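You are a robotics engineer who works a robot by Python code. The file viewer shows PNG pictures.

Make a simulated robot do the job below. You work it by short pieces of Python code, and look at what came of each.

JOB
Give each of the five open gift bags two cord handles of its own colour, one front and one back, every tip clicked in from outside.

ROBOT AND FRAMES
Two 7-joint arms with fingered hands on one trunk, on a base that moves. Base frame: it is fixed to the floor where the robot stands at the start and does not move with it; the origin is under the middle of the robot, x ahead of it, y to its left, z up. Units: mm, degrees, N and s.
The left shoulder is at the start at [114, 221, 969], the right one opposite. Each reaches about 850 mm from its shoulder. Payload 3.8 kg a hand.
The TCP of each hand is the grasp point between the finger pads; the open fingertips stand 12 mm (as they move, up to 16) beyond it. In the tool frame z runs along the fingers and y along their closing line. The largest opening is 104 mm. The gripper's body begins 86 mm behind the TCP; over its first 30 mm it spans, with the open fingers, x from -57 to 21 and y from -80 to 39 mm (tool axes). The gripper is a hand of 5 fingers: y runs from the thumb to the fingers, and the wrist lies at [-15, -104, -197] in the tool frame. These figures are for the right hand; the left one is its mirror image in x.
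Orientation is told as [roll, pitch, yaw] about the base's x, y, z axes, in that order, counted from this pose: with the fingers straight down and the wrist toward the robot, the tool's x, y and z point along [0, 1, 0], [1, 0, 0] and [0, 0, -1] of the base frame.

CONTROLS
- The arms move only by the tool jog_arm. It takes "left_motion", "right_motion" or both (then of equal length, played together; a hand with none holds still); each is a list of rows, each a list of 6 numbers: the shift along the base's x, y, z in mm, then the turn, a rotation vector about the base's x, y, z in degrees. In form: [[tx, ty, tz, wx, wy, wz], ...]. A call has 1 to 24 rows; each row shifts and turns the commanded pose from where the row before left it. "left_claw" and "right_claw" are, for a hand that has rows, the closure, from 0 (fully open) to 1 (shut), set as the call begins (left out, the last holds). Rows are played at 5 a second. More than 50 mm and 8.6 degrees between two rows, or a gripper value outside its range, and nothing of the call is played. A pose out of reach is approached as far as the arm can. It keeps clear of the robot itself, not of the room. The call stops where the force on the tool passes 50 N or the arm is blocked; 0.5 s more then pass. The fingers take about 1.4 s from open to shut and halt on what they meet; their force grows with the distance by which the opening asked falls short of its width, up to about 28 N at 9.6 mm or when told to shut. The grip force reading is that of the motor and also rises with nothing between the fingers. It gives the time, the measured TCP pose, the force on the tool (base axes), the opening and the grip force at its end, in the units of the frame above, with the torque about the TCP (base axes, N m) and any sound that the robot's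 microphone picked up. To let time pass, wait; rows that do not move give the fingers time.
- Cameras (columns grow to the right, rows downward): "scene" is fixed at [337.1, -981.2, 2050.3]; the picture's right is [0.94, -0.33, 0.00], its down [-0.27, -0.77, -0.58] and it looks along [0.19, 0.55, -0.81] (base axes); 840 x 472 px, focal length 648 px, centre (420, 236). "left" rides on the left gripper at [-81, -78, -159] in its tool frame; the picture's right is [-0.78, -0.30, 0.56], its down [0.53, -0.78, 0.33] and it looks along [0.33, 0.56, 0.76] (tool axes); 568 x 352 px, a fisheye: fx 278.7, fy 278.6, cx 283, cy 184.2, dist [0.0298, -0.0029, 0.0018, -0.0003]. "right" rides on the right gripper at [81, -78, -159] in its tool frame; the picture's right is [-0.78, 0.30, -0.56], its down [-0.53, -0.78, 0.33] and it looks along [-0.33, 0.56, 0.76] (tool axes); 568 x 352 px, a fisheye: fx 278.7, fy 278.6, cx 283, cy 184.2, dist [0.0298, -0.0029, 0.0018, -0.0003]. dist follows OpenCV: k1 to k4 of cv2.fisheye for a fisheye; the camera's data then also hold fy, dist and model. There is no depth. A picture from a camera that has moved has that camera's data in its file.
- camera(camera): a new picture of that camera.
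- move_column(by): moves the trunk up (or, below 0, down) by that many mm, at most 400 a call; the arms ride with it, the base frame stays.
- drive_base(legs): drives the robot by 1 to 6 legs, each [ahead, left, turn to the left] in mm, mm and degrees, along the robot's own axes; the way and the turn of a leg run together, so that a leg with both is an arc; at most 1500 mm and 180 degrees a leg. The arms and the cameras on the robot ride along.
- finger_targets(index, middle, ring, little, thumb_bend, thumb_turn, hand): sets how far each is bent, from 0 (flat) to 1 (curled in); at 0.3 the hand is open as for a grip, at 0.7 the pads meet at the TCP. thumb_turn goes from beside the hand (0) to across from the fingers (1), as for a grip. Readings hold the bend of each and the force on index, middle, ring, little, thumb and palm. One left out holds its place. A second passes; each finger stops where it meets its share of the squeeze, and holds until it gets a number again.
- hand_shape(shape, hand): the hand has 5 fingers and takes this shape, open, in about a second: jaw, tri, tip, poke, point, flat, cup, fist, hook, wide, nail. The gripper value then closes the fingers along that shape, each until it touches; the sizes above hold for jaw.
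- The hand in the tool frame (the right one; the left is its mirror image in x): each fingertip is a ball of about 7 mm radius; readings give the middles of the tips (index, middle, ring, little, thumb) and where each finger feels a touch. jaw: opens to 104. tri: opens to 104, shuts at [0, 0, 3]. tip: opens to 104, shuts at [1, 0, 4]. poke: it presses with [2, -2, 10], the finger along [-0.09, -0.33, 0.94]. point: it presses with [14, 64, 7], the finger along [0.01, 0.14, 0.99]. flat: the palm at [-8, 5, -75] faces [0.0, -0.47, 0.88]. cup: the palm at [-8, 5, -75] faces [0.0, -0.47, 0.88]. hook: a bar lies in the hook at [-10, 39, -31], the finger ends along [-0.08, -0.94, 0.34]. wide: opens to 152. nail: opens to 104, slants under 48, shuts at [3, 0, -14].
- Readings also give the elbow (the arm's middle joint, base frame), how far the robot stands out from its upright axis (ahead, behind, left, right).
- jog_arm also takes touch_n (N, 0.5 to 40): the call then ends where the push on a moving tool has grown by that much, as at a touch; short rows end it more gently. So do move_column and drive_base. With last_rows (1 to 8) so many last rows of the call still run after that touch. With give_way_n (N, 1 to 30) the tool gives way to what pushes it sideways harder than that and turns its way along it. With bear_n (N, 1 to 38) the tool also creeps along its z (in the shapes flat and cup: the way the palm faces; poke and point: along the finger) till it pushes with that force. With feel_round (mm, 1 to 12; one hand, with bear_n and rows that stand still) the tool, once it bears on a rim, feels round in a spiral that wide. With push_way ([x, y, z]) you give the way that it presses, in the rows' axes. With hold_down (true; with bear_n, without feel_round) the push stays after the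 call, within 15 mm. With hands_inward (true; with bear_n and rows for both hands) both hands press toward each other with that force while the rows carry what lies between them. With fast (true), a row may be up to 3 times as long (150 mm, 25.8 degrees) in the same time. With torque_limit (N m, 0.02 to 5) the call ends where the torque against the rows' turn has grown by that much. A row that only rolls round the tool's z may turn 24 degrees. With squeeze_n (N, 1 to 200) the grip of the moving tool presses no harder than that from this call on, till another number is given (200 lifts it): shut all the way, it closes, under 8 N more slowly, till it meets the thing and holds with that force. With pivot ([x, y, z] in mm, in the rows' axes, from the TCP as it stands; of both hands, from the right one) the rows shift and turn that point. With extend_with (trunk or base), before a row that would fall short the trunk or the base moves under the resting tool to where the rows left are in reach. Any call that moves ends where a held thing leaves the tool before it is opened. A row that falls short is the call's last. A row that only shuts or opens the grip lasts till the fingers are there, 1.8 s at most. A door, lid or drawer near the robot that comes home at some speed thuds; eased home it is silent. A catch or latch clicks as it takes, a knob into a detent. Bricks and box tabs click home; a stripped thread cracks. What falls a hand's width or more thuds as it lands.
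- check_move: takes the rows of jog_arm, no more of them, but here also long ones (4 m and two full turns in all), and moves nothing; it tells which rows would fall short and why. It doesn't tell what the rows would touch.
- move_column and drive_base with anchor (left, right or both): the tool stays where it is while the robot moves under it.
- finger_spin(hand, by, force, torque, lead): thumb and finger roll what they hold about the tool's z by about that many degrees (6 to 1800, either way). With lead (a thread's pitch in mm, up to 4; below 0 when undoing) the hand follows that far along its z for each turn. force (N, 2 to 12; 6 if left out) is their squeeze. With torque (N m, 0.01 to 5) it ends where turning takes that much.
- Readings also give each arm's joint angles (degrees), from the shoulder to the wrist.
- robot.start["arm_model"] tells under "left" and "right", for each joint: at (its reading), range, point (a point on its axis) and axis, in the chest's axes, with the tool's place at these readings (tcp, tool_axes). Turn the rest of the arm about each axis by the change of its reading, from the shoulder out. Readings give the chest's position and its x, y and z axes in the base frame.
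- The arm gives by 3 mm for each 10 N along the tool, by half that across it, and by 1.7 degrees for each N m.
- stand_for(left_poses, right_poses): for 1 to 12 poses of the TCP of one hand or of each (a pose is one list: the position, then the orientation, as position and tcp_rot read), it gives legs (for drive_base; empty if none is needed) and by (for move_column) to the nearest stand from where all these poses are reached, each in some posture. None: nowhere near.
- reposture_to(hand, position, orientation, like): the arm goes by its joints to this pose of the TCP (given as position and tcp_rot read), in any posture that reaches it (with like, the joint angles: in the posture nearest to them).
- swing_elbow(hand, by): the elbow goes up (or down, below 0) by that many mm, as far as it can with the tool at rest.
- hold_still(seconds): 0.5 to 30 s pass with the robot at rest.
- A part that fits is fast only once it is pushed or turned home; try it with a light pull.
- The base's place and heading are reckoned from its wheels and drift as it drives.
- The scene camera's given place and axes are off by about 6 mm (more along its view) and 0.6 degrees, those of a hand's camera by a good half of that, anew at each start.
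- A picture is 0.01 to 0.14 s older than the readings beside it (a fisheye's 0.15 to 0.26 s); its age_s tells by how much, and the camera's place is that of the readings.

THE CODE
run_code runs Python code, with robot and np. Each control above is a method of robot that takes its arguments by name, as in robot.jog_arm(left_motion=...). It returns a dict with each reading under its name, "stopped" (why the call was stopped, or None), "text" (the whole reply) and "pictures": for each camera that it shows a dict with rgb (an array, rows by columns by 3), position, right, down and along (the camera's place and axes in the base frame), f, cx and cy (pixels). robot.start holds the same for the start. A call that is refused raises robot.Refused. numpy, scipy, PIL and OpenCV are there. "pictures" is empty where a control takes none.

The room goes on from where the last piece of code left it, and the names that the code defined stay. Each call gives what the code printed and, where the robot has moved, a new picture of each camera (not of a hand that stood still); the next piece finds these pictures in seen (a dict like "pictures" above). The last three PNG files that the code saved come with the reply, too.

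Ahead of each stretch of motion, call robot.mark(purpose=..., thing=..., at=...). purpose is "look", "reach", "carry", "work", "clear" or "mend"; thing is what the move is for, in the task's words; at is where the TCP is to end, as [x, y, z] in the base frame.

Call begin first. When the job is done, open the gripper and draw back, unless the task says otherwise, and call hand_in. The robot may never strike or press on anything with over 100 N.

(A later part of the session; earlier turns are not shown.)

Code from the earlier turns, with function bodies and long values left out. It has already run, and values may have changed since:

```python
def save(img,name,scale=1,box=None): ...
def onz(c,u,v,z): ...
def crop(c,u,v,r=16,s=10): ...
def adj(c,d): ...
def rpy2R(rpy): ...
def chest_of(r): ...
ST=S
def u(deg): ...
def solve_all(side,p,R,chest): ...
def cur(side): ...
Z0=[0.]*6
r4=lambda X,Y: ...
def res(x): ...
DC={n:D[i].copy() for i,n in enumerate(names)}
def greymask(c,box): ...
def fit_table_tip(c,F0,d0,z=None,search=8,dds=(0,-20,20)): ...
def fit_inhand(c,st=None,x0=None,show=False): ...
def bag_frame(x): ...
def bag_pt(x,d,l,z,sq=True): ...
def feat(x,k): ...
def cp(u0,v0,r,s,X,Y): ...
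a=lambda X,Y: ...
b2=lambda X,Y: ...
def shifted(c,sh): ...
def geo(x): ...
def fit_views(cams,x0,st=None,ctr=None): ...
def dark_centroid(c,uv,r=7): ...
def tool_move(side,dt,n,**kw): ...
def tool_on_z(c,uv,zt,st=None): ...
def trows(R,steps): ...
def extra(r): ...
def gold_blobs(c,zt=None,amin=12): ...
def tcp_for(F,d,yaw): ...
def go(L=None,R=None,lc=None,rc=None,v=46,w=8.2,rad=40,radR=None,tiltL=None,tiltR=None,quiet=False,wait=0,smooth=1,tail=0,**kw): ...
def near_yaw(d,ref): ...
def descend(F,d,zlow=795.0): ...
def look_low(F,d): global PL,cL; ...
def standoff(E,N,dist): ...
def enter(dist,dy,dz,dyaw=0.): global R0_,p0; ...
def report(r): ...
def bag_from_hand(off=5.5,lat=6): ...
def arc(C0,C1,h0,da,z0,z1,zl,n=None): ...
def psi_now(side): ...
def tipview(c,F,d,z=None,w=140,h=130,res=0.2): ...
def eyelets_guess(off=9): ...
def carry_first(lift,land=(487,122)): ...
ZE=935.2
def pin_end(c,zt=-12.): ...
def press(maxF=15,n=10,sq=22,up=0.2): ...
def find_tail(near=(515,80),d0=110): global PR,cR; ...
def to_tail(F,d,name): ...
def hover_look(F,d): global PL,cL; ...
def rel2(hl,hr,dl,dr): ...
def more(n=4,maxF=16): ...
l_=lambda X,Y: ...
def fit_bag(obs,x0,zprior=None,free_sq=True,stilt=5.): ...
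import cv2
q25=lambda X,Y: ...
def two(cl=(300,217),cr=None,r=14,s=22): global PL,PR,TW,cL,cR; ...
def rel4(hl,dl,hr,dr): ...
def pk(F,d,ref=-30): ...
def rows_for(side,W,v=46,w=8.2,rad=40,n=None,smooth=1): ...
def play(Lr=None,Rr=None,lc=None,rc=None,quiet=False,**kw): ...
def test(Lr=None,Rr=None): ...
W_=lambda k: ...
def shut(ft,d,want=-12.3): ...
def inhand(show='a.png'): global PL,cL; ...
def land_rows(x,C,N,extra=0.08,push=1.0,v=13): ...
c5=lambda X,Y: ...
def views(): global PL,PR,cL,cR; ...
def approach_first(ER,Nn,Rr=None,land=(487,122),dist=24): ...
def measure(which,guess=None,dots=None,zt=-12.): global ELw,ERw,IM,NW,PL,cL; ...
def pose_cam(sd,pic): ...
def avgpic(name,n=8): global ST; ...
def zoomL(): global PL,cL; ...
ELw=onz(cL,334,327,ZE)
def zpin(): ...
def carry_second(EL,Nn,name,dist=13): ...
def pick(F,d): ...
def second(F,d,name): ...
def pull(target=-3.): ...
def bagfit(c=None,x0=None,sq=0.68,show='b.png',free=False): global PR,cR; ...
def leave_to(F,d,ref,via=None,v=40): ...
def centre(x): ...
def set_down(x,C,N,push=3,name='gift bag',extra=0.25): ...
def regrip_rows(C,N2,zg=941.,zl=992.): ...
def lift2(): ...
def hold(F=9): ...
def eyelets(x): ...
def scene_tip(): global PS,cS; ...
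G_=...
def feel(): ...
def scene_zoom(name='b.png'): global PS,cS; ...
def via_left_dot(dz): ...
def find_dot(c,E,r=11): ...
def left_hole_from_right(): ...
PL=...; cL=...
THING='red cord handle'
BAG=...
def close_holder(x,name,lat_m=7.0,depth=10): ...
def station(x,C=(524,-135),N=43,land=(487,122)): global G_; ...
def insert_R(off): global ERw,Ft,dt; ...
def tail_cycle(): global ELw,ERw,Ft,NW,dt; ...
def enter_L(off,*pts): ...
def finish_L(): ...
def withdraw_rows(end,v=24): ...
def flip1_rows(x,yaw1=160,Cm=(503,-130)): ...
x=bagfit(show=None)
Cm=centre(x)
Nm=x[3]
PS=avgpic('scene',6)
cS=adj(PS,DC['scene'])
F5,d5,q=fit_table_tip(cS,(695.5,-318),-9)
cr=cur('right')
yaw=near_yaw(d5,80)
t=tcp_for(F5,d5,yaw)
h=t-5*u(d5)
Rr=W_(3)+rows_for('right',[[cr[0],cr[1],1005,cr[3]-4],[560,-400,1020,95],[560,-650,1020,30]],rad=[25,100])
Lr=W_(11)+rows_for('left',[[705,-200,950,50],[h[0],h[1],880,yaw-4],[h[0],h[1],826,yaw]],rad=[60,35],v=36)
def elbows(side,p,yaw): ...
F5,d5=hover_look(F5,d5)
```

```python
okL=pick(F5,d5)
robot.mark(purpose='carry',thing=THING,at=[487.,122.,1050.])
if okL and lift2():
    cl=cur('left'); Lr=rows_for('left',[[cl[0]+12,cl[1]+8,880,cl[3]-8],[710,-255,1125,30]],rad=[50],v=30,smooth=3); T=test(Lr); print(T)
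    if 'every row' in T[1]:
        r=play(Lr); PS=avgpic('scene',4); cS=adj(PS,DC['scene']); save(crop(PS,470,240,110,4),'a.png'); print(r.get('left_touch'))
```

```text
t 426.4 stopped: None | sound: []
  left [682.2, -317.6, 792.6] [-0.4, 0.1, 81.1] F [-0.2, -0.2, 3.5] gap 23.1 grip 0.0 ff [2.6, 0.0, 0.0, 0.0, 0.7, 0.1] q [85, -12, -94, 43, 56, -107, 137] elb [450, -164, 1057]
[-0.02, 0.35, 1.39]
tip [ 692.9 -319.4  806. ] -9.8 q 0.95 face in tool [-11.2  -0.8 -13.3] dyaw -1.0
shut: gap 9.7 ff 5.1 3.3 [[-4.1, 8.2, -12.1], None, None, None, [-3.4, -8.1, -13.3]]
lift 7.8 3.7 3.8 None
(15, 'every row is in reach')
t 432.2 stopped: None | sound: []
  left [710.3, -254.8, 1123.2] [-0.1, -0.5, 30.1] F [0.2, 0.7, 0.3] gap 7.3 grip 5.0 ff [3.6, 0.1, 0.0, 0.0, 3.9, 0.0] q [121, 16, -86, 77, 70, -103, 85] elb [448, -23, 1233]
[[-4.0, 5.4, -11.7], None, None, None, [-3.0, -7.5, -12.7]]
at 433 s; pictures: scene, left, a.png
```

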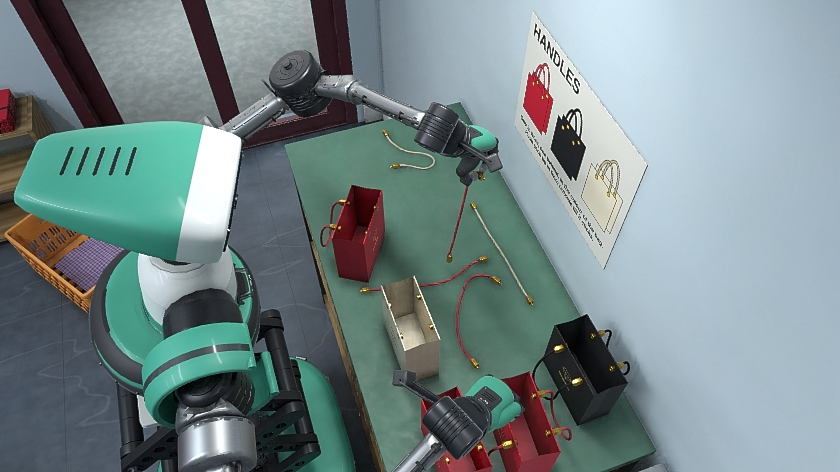

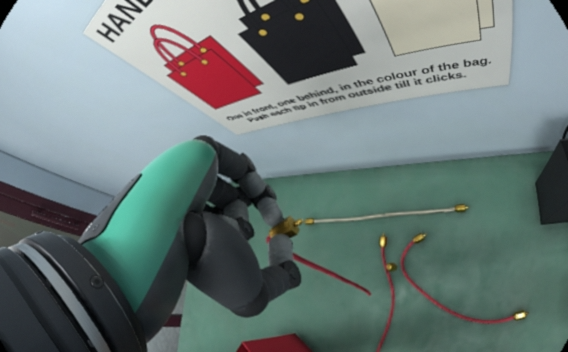

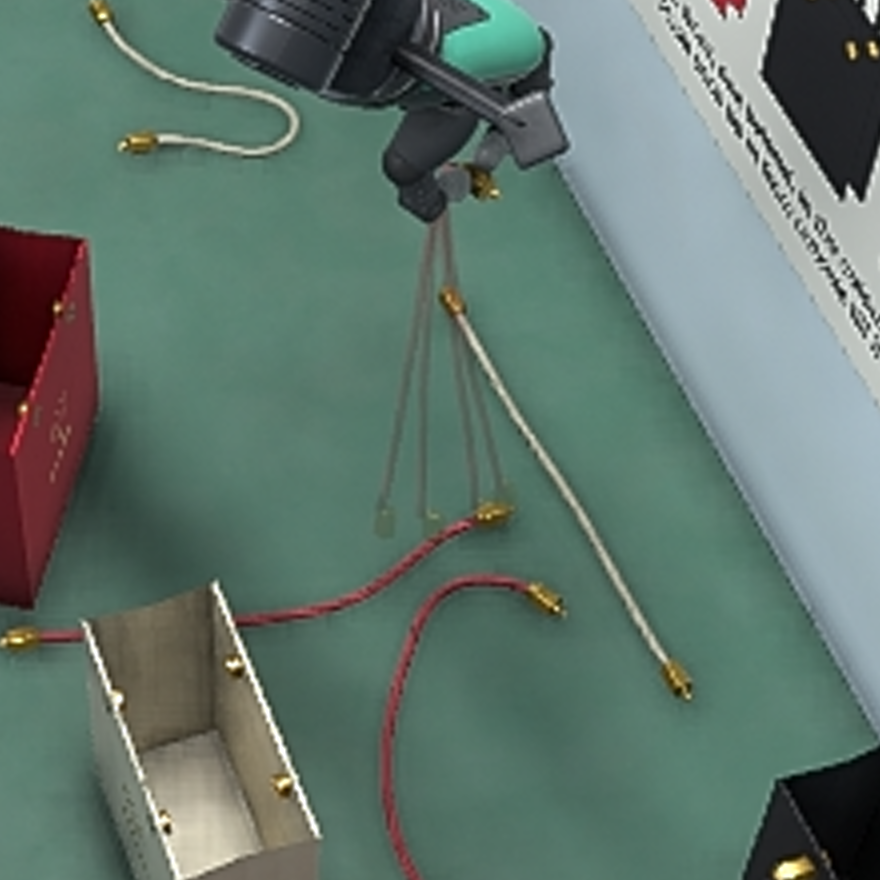

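```python
N2=Nm-180; tg=Cm-34.75*u(N2)+1.7*u(N2+90)+2.5*u(Nm); y2=N2+12
Lr=rows_for('left',[[690,50,1118,-5],[497,135,1115,-32],[487,122,1050,-35]],rad=[90,40],smooth=4,v=40)
Rr=W_(4)+rows_for('right',[[545,-380,1015,8],[tg[0],tg[1],1000,y2],[tg[0],tg[1],941,y2]],rad=[100,25],v=40)
T=test(Lr,Rr); print(T,tg,y2)
if 'every row' in T[1]:
    robot.mark(purpose='reach',thing=BAG,at=[float(tg[0]),float(tg[1]),941.])
    r=play(Lr,Rr); x=bagfit(sq=1,free=True)
```

```text
(21, 'every row is in reach') [ 471.48870186 -107.93936284    0.        ] -20.754353749332637
t 440.2 stopped: None | sound: []
  left [487.8, 120.5, 1050.3] [0.3, 0.1, -35.0] F [0.5, -0.2, 0.0] gap 7.4 grip 4.8 ff [4.1, 0.0, 0.1, 0.0, 4.0, 0.1] q [115, 110, -82, 118, 112, -80, -24] elb [111, 215, 1117]
  right [473.0, -107.9, 941.9] [0.2, 0.0, -21.0] F [-0.3, -0.6, 0.5] gap 33.2 grip 0.0 ff [0.0, 0.1, 0.1, 0.1, 0.0, 0.0] q [113, -17, -96, 94, 74, -103, 129] elb [444, -401, 1193]
bag: off 11.5 tilt 0.5 roll 1.0 lat 3.1 depth 13.7 n 1.2 score 1.52 mid-rim [ 470. -111.  954.] N -32.5
at 441 s; pictures: scene, right, left, b.png
```

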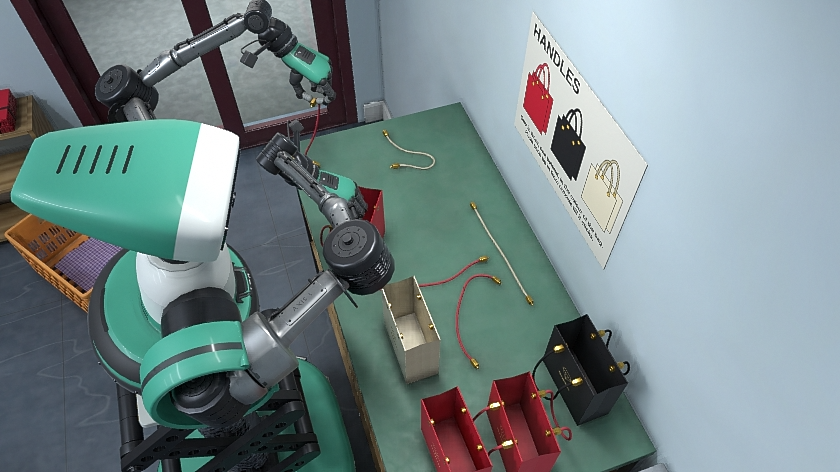

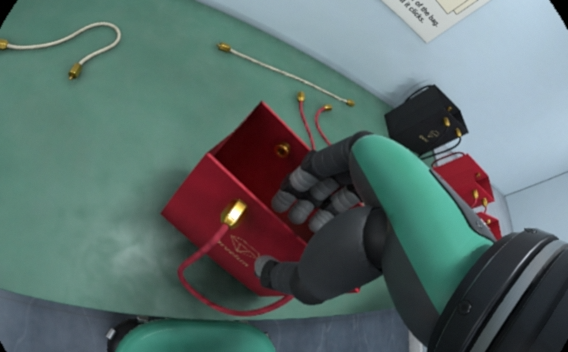

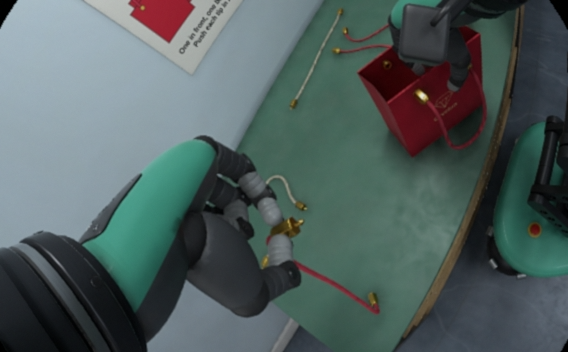

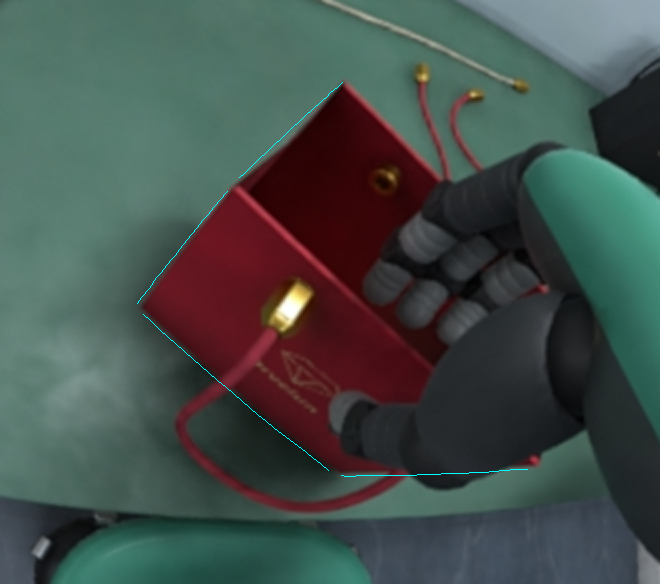

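```python
def flip2_rows(x,C=(524,-135),yaw=56):
    cr=cur('right'); Wa=arc(centre(x),np.array([*C,0.])+14*u(43),cr,yaw-cr[3],cr[2],cr[2]+24,cr[2]+24)[:-1]
    return rows_for('right',Wa,rad=12,w=8),[float(a) for a in Wa[-1][:3]]
def wait_grip():
    for i in range(3):
        if ST['right_finger forces'][4]>15: return True
        play(Rr=[Z0]*2,quiet=True)
    return ST['right_finger forces'][4]>15
close_holder(x,BAG,depth=11)
if wait_grip():
    Rr,at=flip2_rows(x); T=test(None,Rr); print(T)
    if 'every row' in T[1]:
        robot.mark(purpose='work',thing=BAG,at=at); r=play(Rr=Rr); x=bagfit()
        if not r['stopped'] and x[4]<13 and abs(x[5])<4: off=station(x,N=x[3])
```

```text
holder [1.6 3.4 2.8] [475.0, -105.0, 945.0]
(12, 'every row is in reach')
t 445.4 stopped: None | sound: []
  right [503.9, -143.2, 969.2] [0.0, -0.1, 56.3] F [-0.6, 0.3, -0.6] gap 0.0 grip 25.8 ff [13.4, 6.0, 1.5, 0.1, 20.9, 0.0] q [110, 16, -92, 113, 73, -60, 48] elb [465, -572, 1181]
bag: off 11.3 tilt 9.5 roll -0.7 lat 6.8 depth 11.2 n 3.4 score 1.70 mid-rim [ 506.6 -148.7  980.1] N 45.1
grip in bag [  3.4   6.8 -11.2] wlb path [ 522.6 -122.9  961.6   56.3] [ 497.  -152.4  938.8   56.3]
down [497.2, -153.7, 944.2] [0.3, 0.7, 8.1]
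hold [497.0, -153.8, 944.1] [-0.3, 0.4, 8.6]
bag: off 8.8 tilt -2.3 roll 0.5 lat 6.2 depth 11.2 n 3.5 score 1.73 mid-rim [ 500.2 -161.7  953.4] N 47.4
[ 570.6 -132.   935.2] [519.1 -84.6 935.2]
t 451.2 stopped: None | sound: []
  left [594.6, -106.5, 924.4] [-0.4, 0.1, -42.6] F [-0.1, 0.6, 0.4] gap 7.4 grip 5.2 ff [4.0, 0.0, 0.0, 0.0, 4.0, 0.0] q [102, 74, -94, 122, 86, -52, 7] elb [287, 202, 1131]
[[-1.6, 3.6, -10.2], None, None, None, [-3.1, -7.6, -10.5]]
dots q 0.23 0.33 spacing 70.5 N 41.3 [ 570.6 -137.   935.2] [524.1 -84.  935.2]
pin end [-20.   -1.9 -10.1] hole [-39.7   3.7  -8.4] offset [-19.7   5.6   1.7]
tip in tool [-12.6  -1.1  -8.8   2.   -6.9] 17.7 pin end [-19.2  -0.9  -8. ] touch z -10.049999999999999
at 451 s; pictures: scene, right, left, b.png, a.png
```

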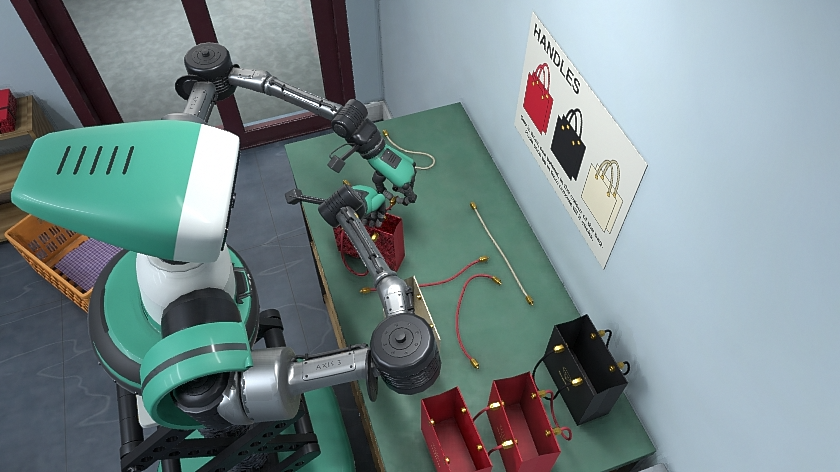

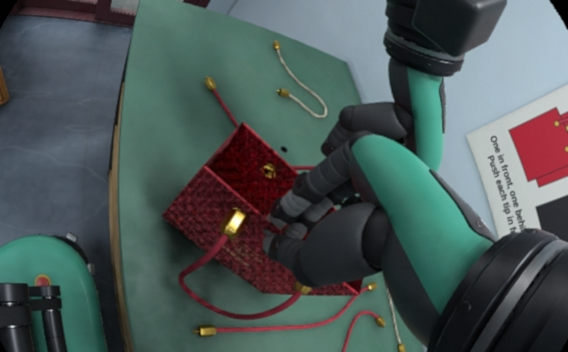

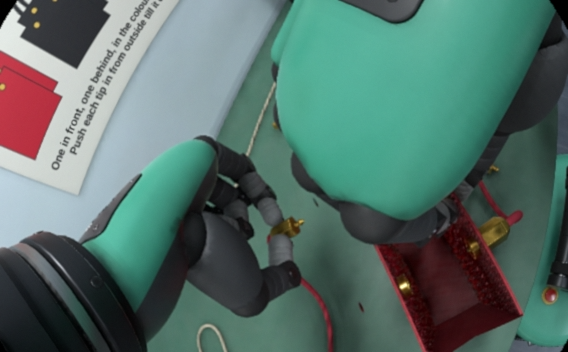

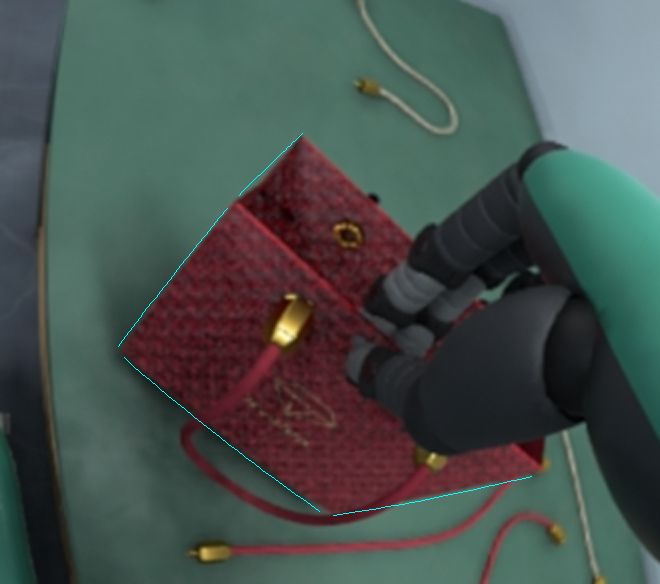

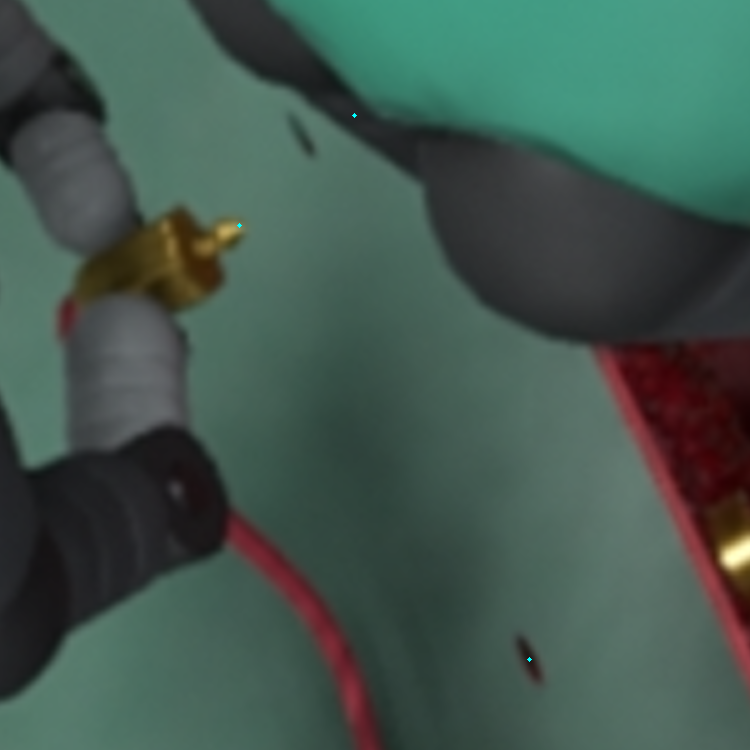

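```python
dl,_=find_dot(cL,ELw); dr,q=find_dot(cL,onz(cL,315.4,202,ZE),3); print(dr,q)
off=measure('R',G_,dots=[dr,dl],zt=-9.5)
```

```text
[315.54636991 202.56384639] 0.22398556768894196
dots q 0.23 0.33 spacing 71.3 N 47.4 [ 576.6 -132.3  935.2] [524.1 -84.  935.2]
pin end [-19.8  -1.7  -9.5] hole [-32.2   4.9  -8.4] offset [-12.4   6.5   1.1]
at 451 s; pictures: a.png
```

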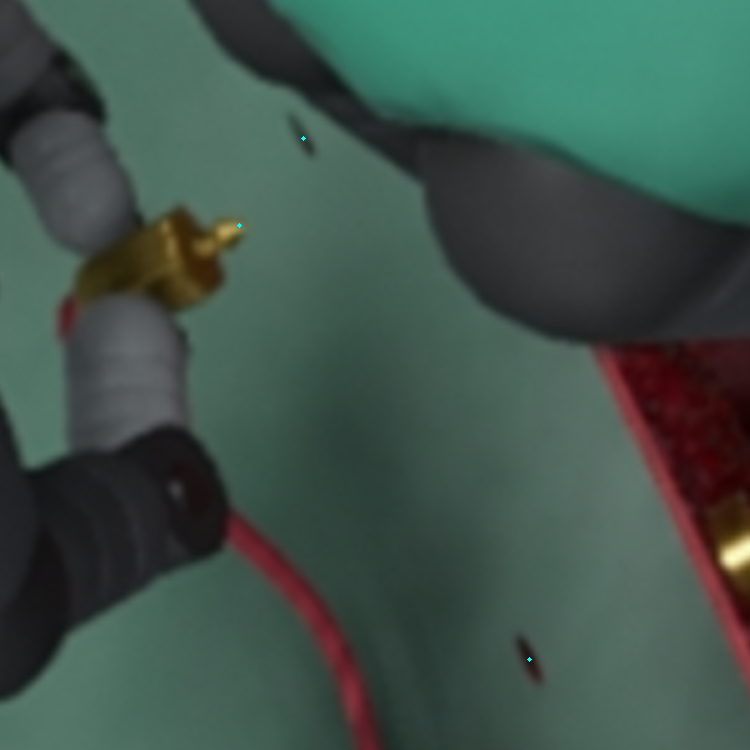

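```python
ZE=937.9; off=measure('R',G_,dots=[dr,dl],zt=-9.5); okR=insert_R(off); ZE=935.2; x=bagfit(show=None)
```

```text
dots q 0.23 0.34 spacing 70.1 N 47.4 [ 574.9 -131.9  937.9] [523.3 -84.5 937.9]
pin end [-19.8  -1.7  -9.5] hole [-33.    3.4 -11.1] offset [-13.3   5.   -1.6]
aim [-13.3   4.9  -1.2]
moved [-15.3   5.3   1. ] F [1.6 0.7 0.7] gap 7.2 ff 3.8 4.1 tips [-4.3, 8.9, -14.1] [-2.8, -12.7, -14.7] H [496.8, -153.9, 944.1] [-0.5, -0.1, 8.4] heard None | stopped in row 7 (left
moved [-29.2   7.9  -1.4] F [ 6.1  0.5 -0.8] gap 4.8 ff 21.3 20.1 tips [-3.1, 9.8, -14.6] [-2.5, -11.2, -14.3] H [494.6, -153.5, 943.5] [-5.7, -2.8, 7.9] heard snap | stopped in row 3 (left
7.9 the left tool went since the first touch: [-4.5, -10.1, 0.6]
moved [-23.3   9.2  -0.4] F [-2.8 -1.2  2.1] gap 4.7 ff 19.2 22.3 tips [-3.7, 9.0, -14.8] [-3.8, -12.2, -13.0] H [498.6, -153.8, 942.5] [1.7, 1.6, 7.6] heard None | 
tail [525.2  80.9 806. ] 102.5 0.97
bag: off 12.6 tilt -0.6 roll 0.8 lat 7.5 depth 12.7 n 4.0 score 1.69 mid-rim [ 499.4 -162.3  955.5] N 43.5
at 462 s; pictures: scene, left, a.png
```

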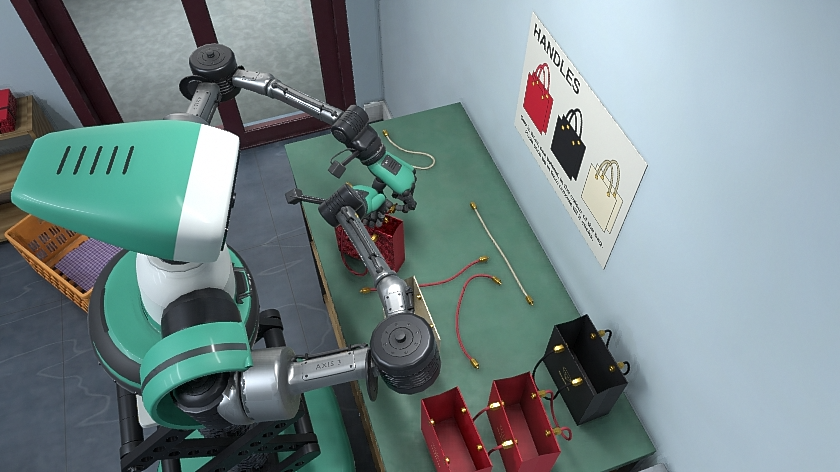

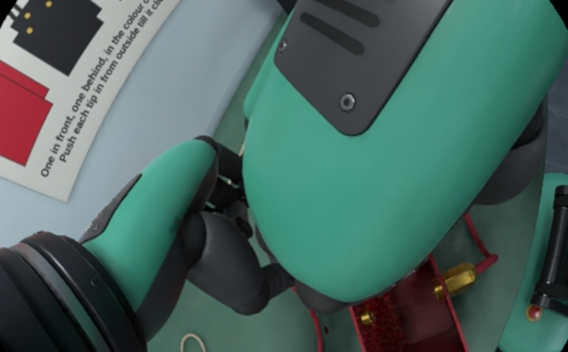

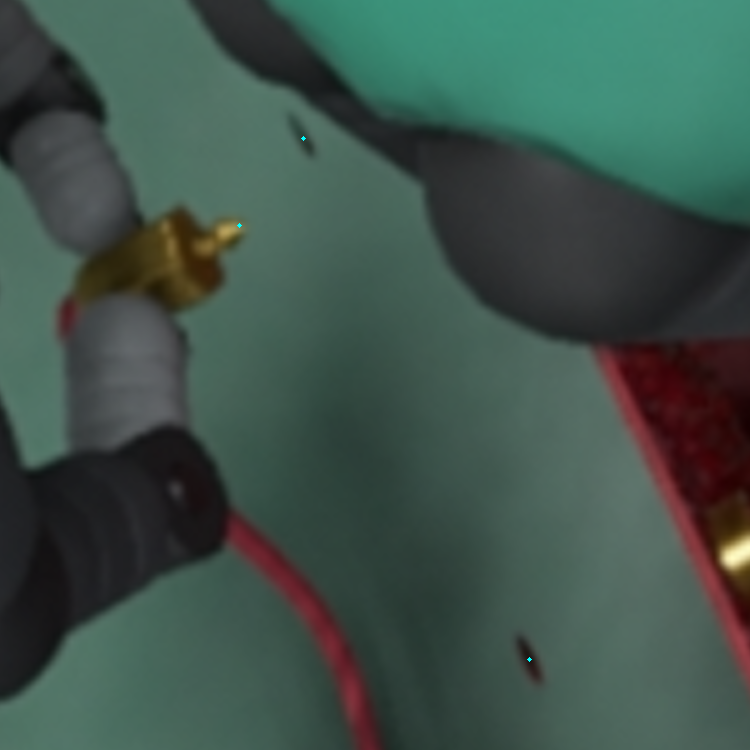

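```python
off=tail_cycle()
```

```text
t 468.0 stopped: None | sound: []
  left [527.4, 64.9, 827.0] [0.1, 0.0, -167.6] F [0.3, -0.3, -0.5] gap 22.4 grip 0.1 ff [0.0, 0.0, 0.0, 0.1, 0.1, 0.0] q [86, 64, -91, 88, 107, -107, -142] elb [329, 177, 1097]
hover [526.4  81.2 806. ] 108.5 0.97
bag: off 13.0 tilt -0.9 roll 0.8 lat 7.6 depth 12.8 n 3.6 score 1.61 mid-rim [ 500.4 -162.2  955. ] N 43.1
t 470.3 stopped: None | sound: []
  left [527.6, 67.5, 792.6] [-0.3, 0.1, -161.3] F [-0.4, -0.8, 2.7] gap 23.3 grip 0.1 ff [2.2, 0.0, 0.0, 0.0, 0.4, 0.0] q [85, 63, -94, 84, 109, -102, -141] elb [331, 177, 1089]
[-0.31, -0.25, 1.51]
tip [524.6  77.7 806. ] 107.3 q 0.98 face in tool [-10.9  -0.8 -13.4] dyaw -1.4
shut: gap 10.2 ff 5.3 4.0 [[-3.9, 7.9, -11.8], None, None, None, [-3.1, -8.1, -13.5]]
t 476.5 stopped: None | sound: []
  left [549.9, -64.8, 924.3] [0.1, 0.0, -46.9] F [-0.2, 0.5, 0.1] gap 7.4 grip 4.8 ff [3.5, 0.0, 0.0, 0.0, 3.6, 0.0] q [90, 87, -82, 128, 92, -52, -7] elb [226, 218, 1128]
[[-0.9, 4.5, -8.6], None, None, None, [-2.5, -7.8, -10.9]]
dot q 0.28 [526.  -90.4 935.2] guess [525.  -86.8 935.2]
pin end [-19.   -1.2  -9.4] hole [-34.9   1.2 -11.8] offset [-15.9   2.5  -2.4]
at 477 s; pictures: scene, left, b.png, a.png
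```

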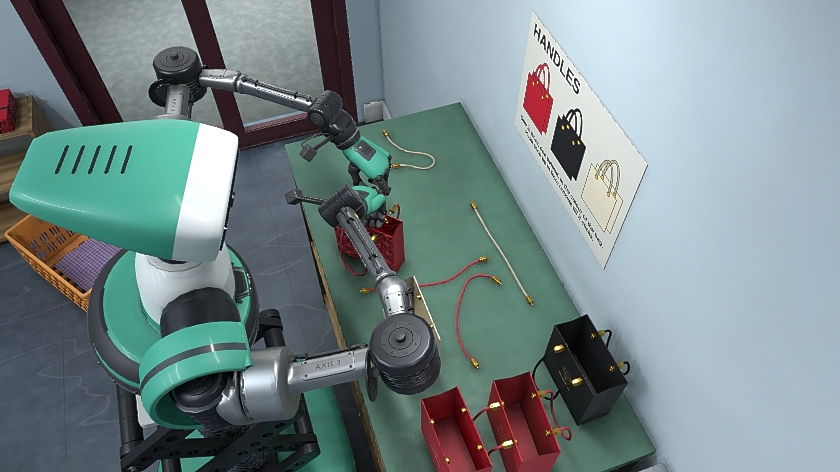

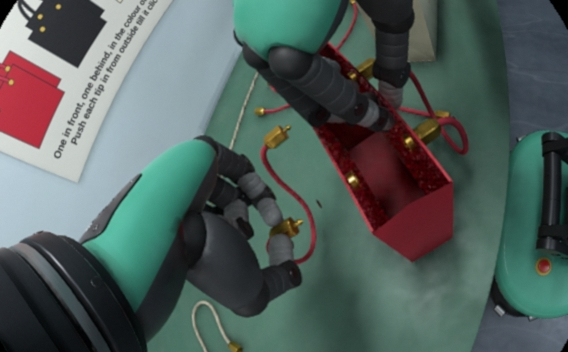

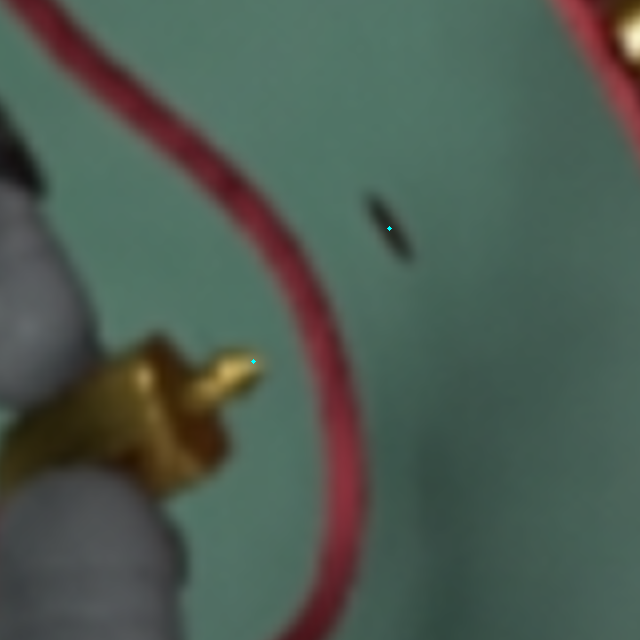

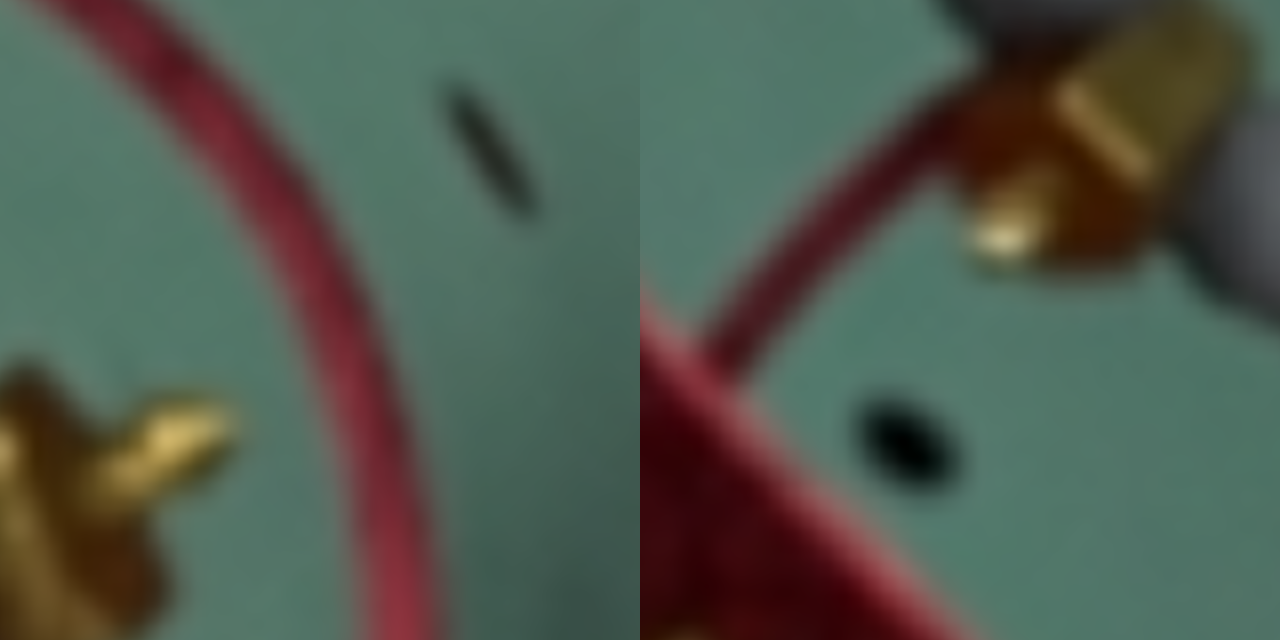

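```python
r=enter_L(off+[1,0,0],(188,436),(490,153),(1003,234),(908,445))
```

```text
two-view offset [-13.9   3.3   0. ] [[-0.6, -0.4], [-0.5, -0.1]] [[-0.3, -0.2], [-0.3, -0.0]]
[-14.5   2.8  -1.4]
moved [-15.4   1.7  -3.4] F [1.6 0.2 0.3] gap 7.0 ff 4.0 4.7 tips [-2.6, 9.6, -14.1] [-1.7, -12.8, -15.1] H [498.0, -153.7, 941.9] [0.0, -1.7, 8.6] heard None | stopped in row 7 (left
at 479 s; pictures: scene, left, a.png
```

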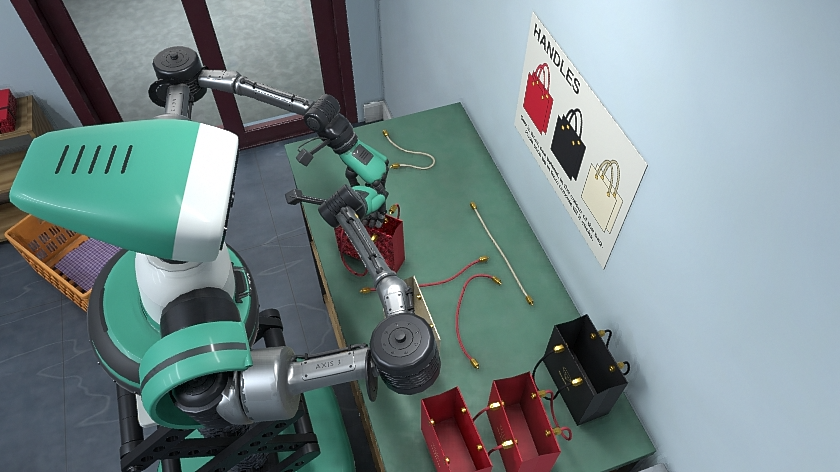

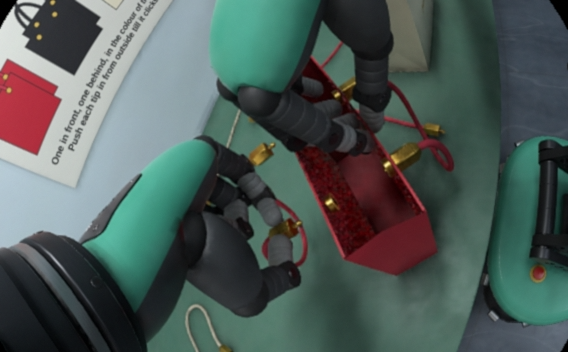

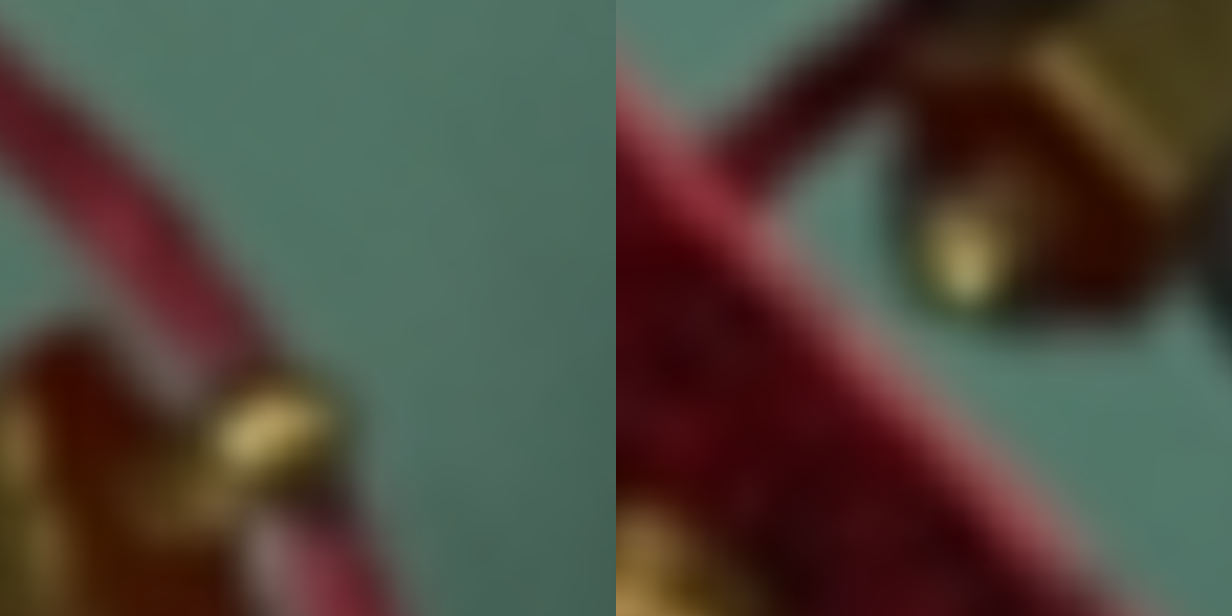

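```python
if finish_L():
    x=bagfit(show=None); cr=cur('right')
    PS=avgpic('scene',6); cS=adj(PS,DC['scene']); F2,d2,q=fit_table_tip(cS,(813.7,-381.7),-88); print(F2,d2,q)
    yaw=near_yaw(d2,0); t=tcp_for(F2,d2,yaw); h=t-5*u(d2)
    Lr=withdraw_rows([[720,-60,975,-20],[h[0],h[1]+10,880,yaw],[h[0],h[1],826,yaw]],v=27)
    Rr=W_(5)+rows_for('right',[[cr[0]+5,cr[1]-12,1120,cr[3]-4],[535,-490,1120,25]],rad=[55],smooth=2)
    T=test(Lr,Rr); print(T,len(Lr),len(Rr))
    A_=np.cumsum(np.array(Lr)[:,:3],0)+cur('left')[:3]; B_=np.cumsum(np.array(Rr+W_(10))[:,:3],0)+cr[:3]
    for i in range(4,len(Lr),3): print(i,A_[i].round(),B_[i].round())
```

```text
moved [-24.2   2.3  -3.9] F [ 9.3 -2.1  0.1] gap 5.4 ff 19.1 22.9 tips [-4.5, 8.8, -13.0] [-1.7, -12.8, -15.1] H [495.5, -156.5, 942.6] [-5.6, -8.2, 8.8] heard snap | 
moved [-16.9   1.1  -3.9] F [-3.2 -1.5  1.1] gap 5.3 ff 19.3 21.6 tips [-3.9, 9.3, -13.6] [-2.8, -12.8, -14.0] H [498.7, -153.2, 942.2] [2.8, 0.9, 7.1] heard None | 
bag: off 11.9 tilt -0.6 roll 0.7 lat 6.6 depth 13.3 n 4.3 score 1.69 mid-rim [ 499.5 -161.2  954.5] N 44.1
[ 813.90475615 -381.30434189  806.        ] -87.372954680745 0.9409970100629795
(25, 'every row is in reach') 25 18
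4 [575. -46. 970.] [ 498. -153.  941.]
7 [652. -49. 976.] [ 501. -159. 1034.]
10 [723. -77. 969.] [ 510. -233. 1120.]
13 [ 749. -150.  946.] [ 523. -368. 1120.]
16 [ 772. -223.  922.] [ 534. -481. 1120.]
19 [ 796. -296.  899.] [ 535. -490. 1120.]
22 [ 814. -358.  858.] [ 535. -490. 1120.]
at 483 s; pictures: scene
```

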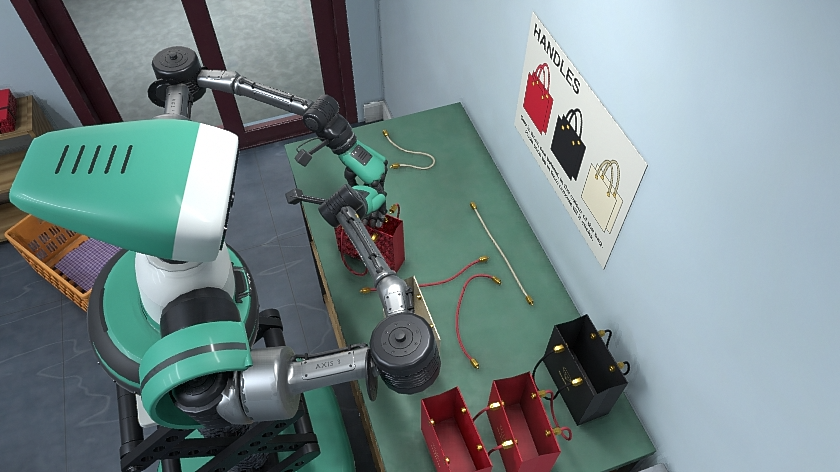

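```python
THING='cream cord handle'
Lr=withdraw_rows([[700,30,985,-28],[785,-170,930,-8],[h[0],h[1]+8,875,yaw],[h[0],h[1],826,yaw]],v=29)
T=test(Lr,Rr); print(T,len(Lr))
A_=np.cumsum(np.array(Lr)[:,:3],0)+cur('left')[:3]; print(A_[[7,10,13]].round())
robot.mark(purpose='reach',thing=THING,at=[float(t[0]),float(t[1]),792.5])
r=play(Lr,Rr,lc=0.78)
if not r['stopped']:
    F2,d2=hover_look(F2,d2); okL=pick(F2,d2)
```

```text
(27, 'every row is in reach') 27
[[647.  -0. 982.]
 [714.  -4. 976.]
 [746. -79. 955.]]
t 491.4 stopped: None | sound: []
  left [814.8, -362.8, 823.9] [-0.1, -0.2, 3.0] F [-0.9, -0.3, -0.5] gap 23.6 grip 0.0 ff [0.0, 0.1, 0.0, 0.0, 0.0, 0.0] q [87, -9, -90, 34, 50, -58, 59] elb [454, -147, 1073]
  right [534.0, -489.8, 1117.8] [0.2, 0.1, 25.1] F [0.5, 1.4, -1.4] gap 0.0 grip 26.0 ff [12.4, 6.5, 1.8, 0.0, 20.6, 0.1] q [118, 75, -74, 128, 97, -82, 32] elb [273, -791, 1177]
hover [ 812.4 -381.8  806. ] -86.9 0.98
t 494.0 stopped: None | sound: []
  left [813.1, -367.4, 792.9] [0.1, 0.1, 3.0] F [-0.3, 0.9, 4.3] gap 23.8 grip 0.1 ff [3.0, 0.0, 0.1, 0.0, 1.0, 0.0] q [85, -12, -90, 30, 49, -56, 58] elb [453, -159, 1055]
[0.29, -0.15, 1.07]
tip [ 813.4 -381.7  805.9] -87.3 q 0.98 face in tool [-13.7  -0.4 -13.4] dyaw -0.3
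shut: gap 10.7 ff 5.7 3.7 [[-5.8, 8.3, -11.9], None, None, None, [-2.9, -7.6, -12.5]]
at 496 s; pictures: scene, right, left, a.png
```

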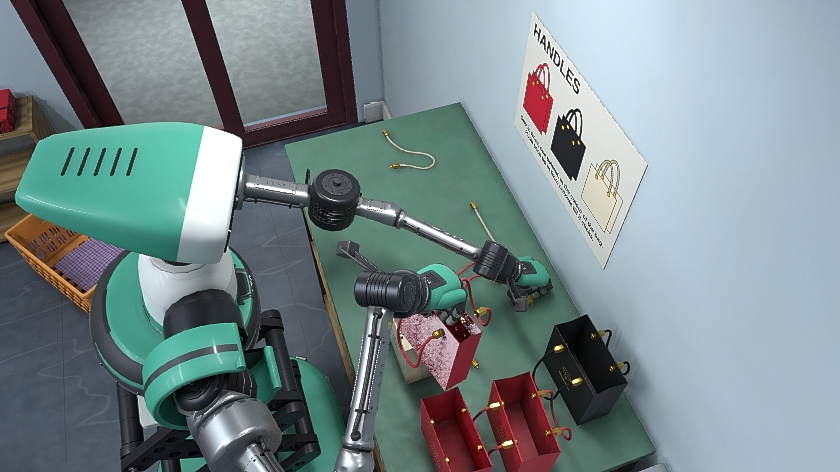

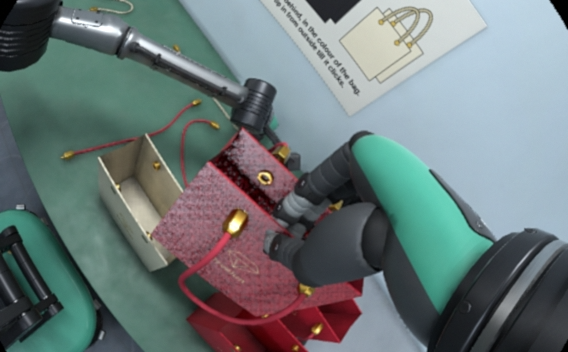

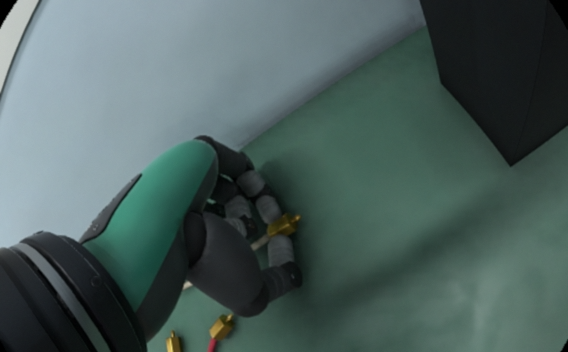

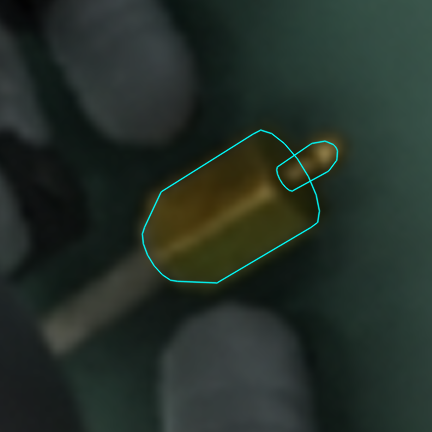

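```python
robot.mark(purpose='carry',thing='cream cord handle and red gift bag',at=[487.,122.,1050.])
if lift2():
    cl=cur('left')
    Lr=rows_for('left',[[cl[0]-5,cl[1]+15,890,cl[3]],[780,-130,1120,-10],[660,70,1118,-22],[497,128,1115,-32],[487,122,1050,-35]],rad=[50,55,80,40],smooth=3)
    Rr=W_(8)+rows_for('right',[[790,-409,1118,13],[792,-409,962,13]],rad=[45],v=36)
    T=test(Lr,Rr); print(T,len(Lr),len(Rr))
    if 'every row' in T[1]: r=play(Lr,Rr); x=bagfit()
```

```text
lift 9.1 2.7 2.7 None
(22, 'every row is in reach') 22 21
t 501.6 stopped: None | sound: []
  left [486.6, 123.8, 1049.9] [0.0, 0.0, -35.1] F [0.7, 0.3, 0.7] gap 7.5 grip 4.6 ff [4.1, 0.0, 0.0, 0.0, 3.7, 0.0] q [100, 111, -69, 118, 117, -76, -26] elb [102, 210, 1136]
  right [790.6, -407.6, 963.6] [-0.3, 0.1, 13.1] F [0.1, -0.5, -0.6] gap 0.0 grip 25.7 ff [13.9, 4.3, 2.9, 0.0, 21.2, 0.0] q [103, 34, -89, 79, 71, -63, 36] elb [441, -652, 1142]
bag: off 9.9 tilt 8.4 roll -0.1 lat 6.3 depth 7.0 n 1.1 score 1.45 mid-rim [ 791.4 -412.6  968.9] N 3.2
at 502 s; pictures: scene, right, left, b.png
```

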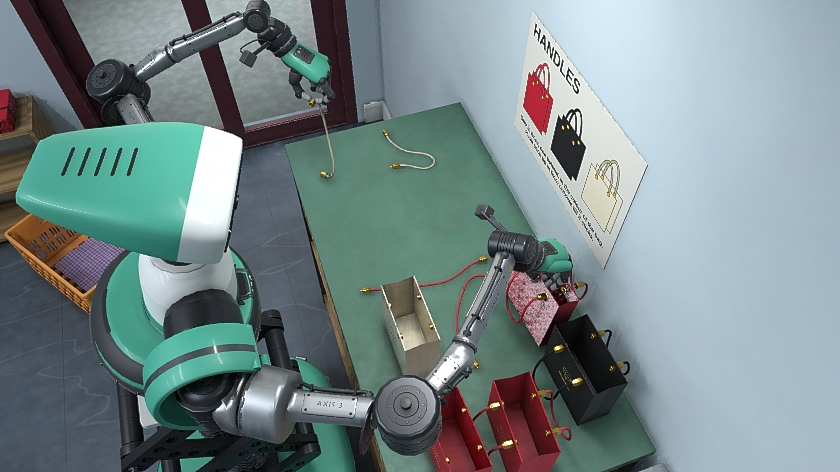

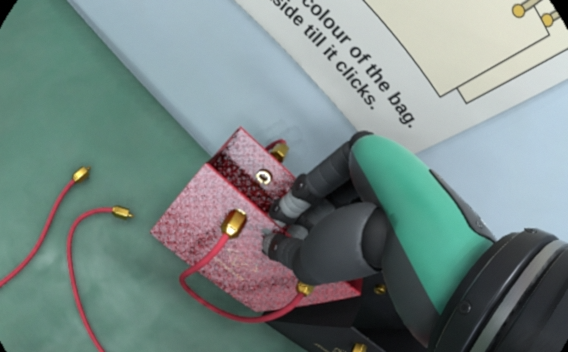

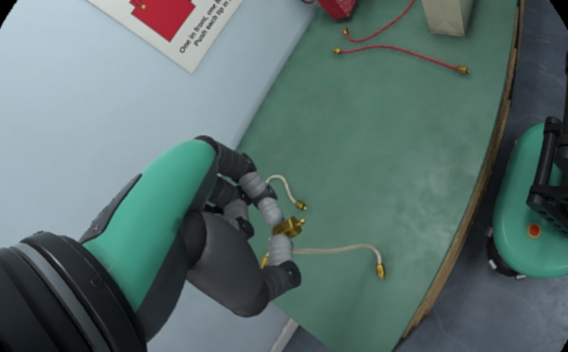

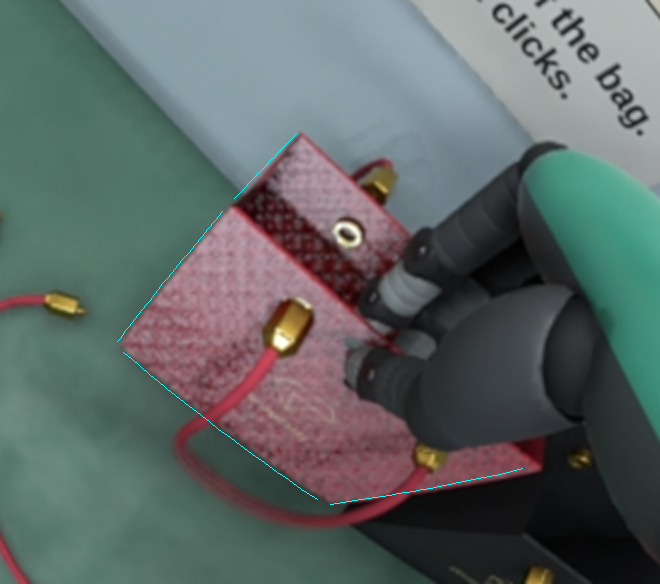

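```python
r=set_down(x,(813,-412),x[3],name=BAG,extra=0.3); x=bagfit(show=None)
if abs(x[4])<4.5:
    BAG='cream gift bag'; cr=cur('right')
    Rr=W_(3)+rows_for('right',[[cr[0]-2,cr[1],1000,cr[3]+4],[565,-398.5,1000,186],[565,-398.5,944,191]],rad=[22,22],v=34)
    T=test(None,Rr); print(T)
    if 'every row' in T[1]:
        robot.mark(purpose='reach',thing=BAG,at=[565.,-398.5,941.]); r=play(Rr=Rr,rc=0.66); x=bagfit(sq=1,free=True)
```

```text
grip in bag [ 1.1  6.3 -7. ] wlb path [ 807.4 -405.7  961.8   13.1] [ 779.  -407.6  943.    13.1]
down [780.0, -409.7, 947.4] [-1.5, -0.6, 3.2]
bag: off 10.0 tilt 5.3 roll 0.6 lat 6.5 depth 9.3 n 1.1 score 1.46 mid-rim [ 779.7 -416.4  955.6] N 3.1
at 504 s; pictures: scene, right
```

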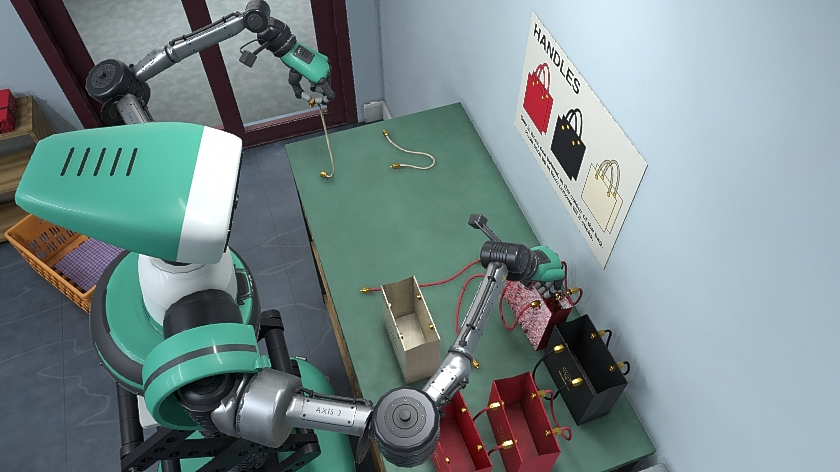

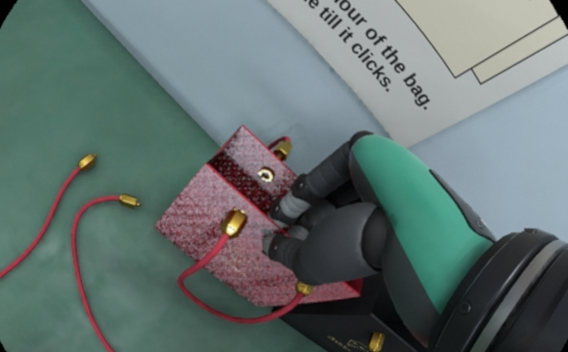

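```python
BAG='cream gift bag'; cr=cur('right')
Rr=[[-4,0,-0.5,0,0,0]]*3+[list(Z0)]
R2=np.array(rows_for('right',[[cr[0],cr[1],1006,cr[3]+4],[565+12,-398.5,1006,186],[565+12,-398.5,946.5,191]],rad=[22,22],v=34)); Rr+=R2.tolist()
T=test(None,Rr); print(T)
if 'every row' in T[1]:
    robot.mark(purpose='reach',thing=BAG,at=[565.,-398.5,941.]); r=play(Rr=Rr,rc=0.66); x=bagfit(sq=1,free=True)
```

```text
(29, 'every row is in reach')
t 510.5 stopped: None | sound: []
  right [562.0, -399.9, 942.0] [0.1, 0.3, -169.3] F [0.6, -1.0, -0.3] gap 36.4 grip 0.1 ff [0.0, 0.0, 0.0, 0.1, 0.0, 0.0] q [110, 26, -103, 83, 127, -109, -132] elb [452, -617, 1175]
bag: off 10.6 tilt 0.0 roll 0.5 lat 7.1 depth 11.4 n 1.5 score 1.38 mid-rim [ 565.6 -392.5  952.3] N 180.1
at 510 s; pictures: scene, right, b.png
```

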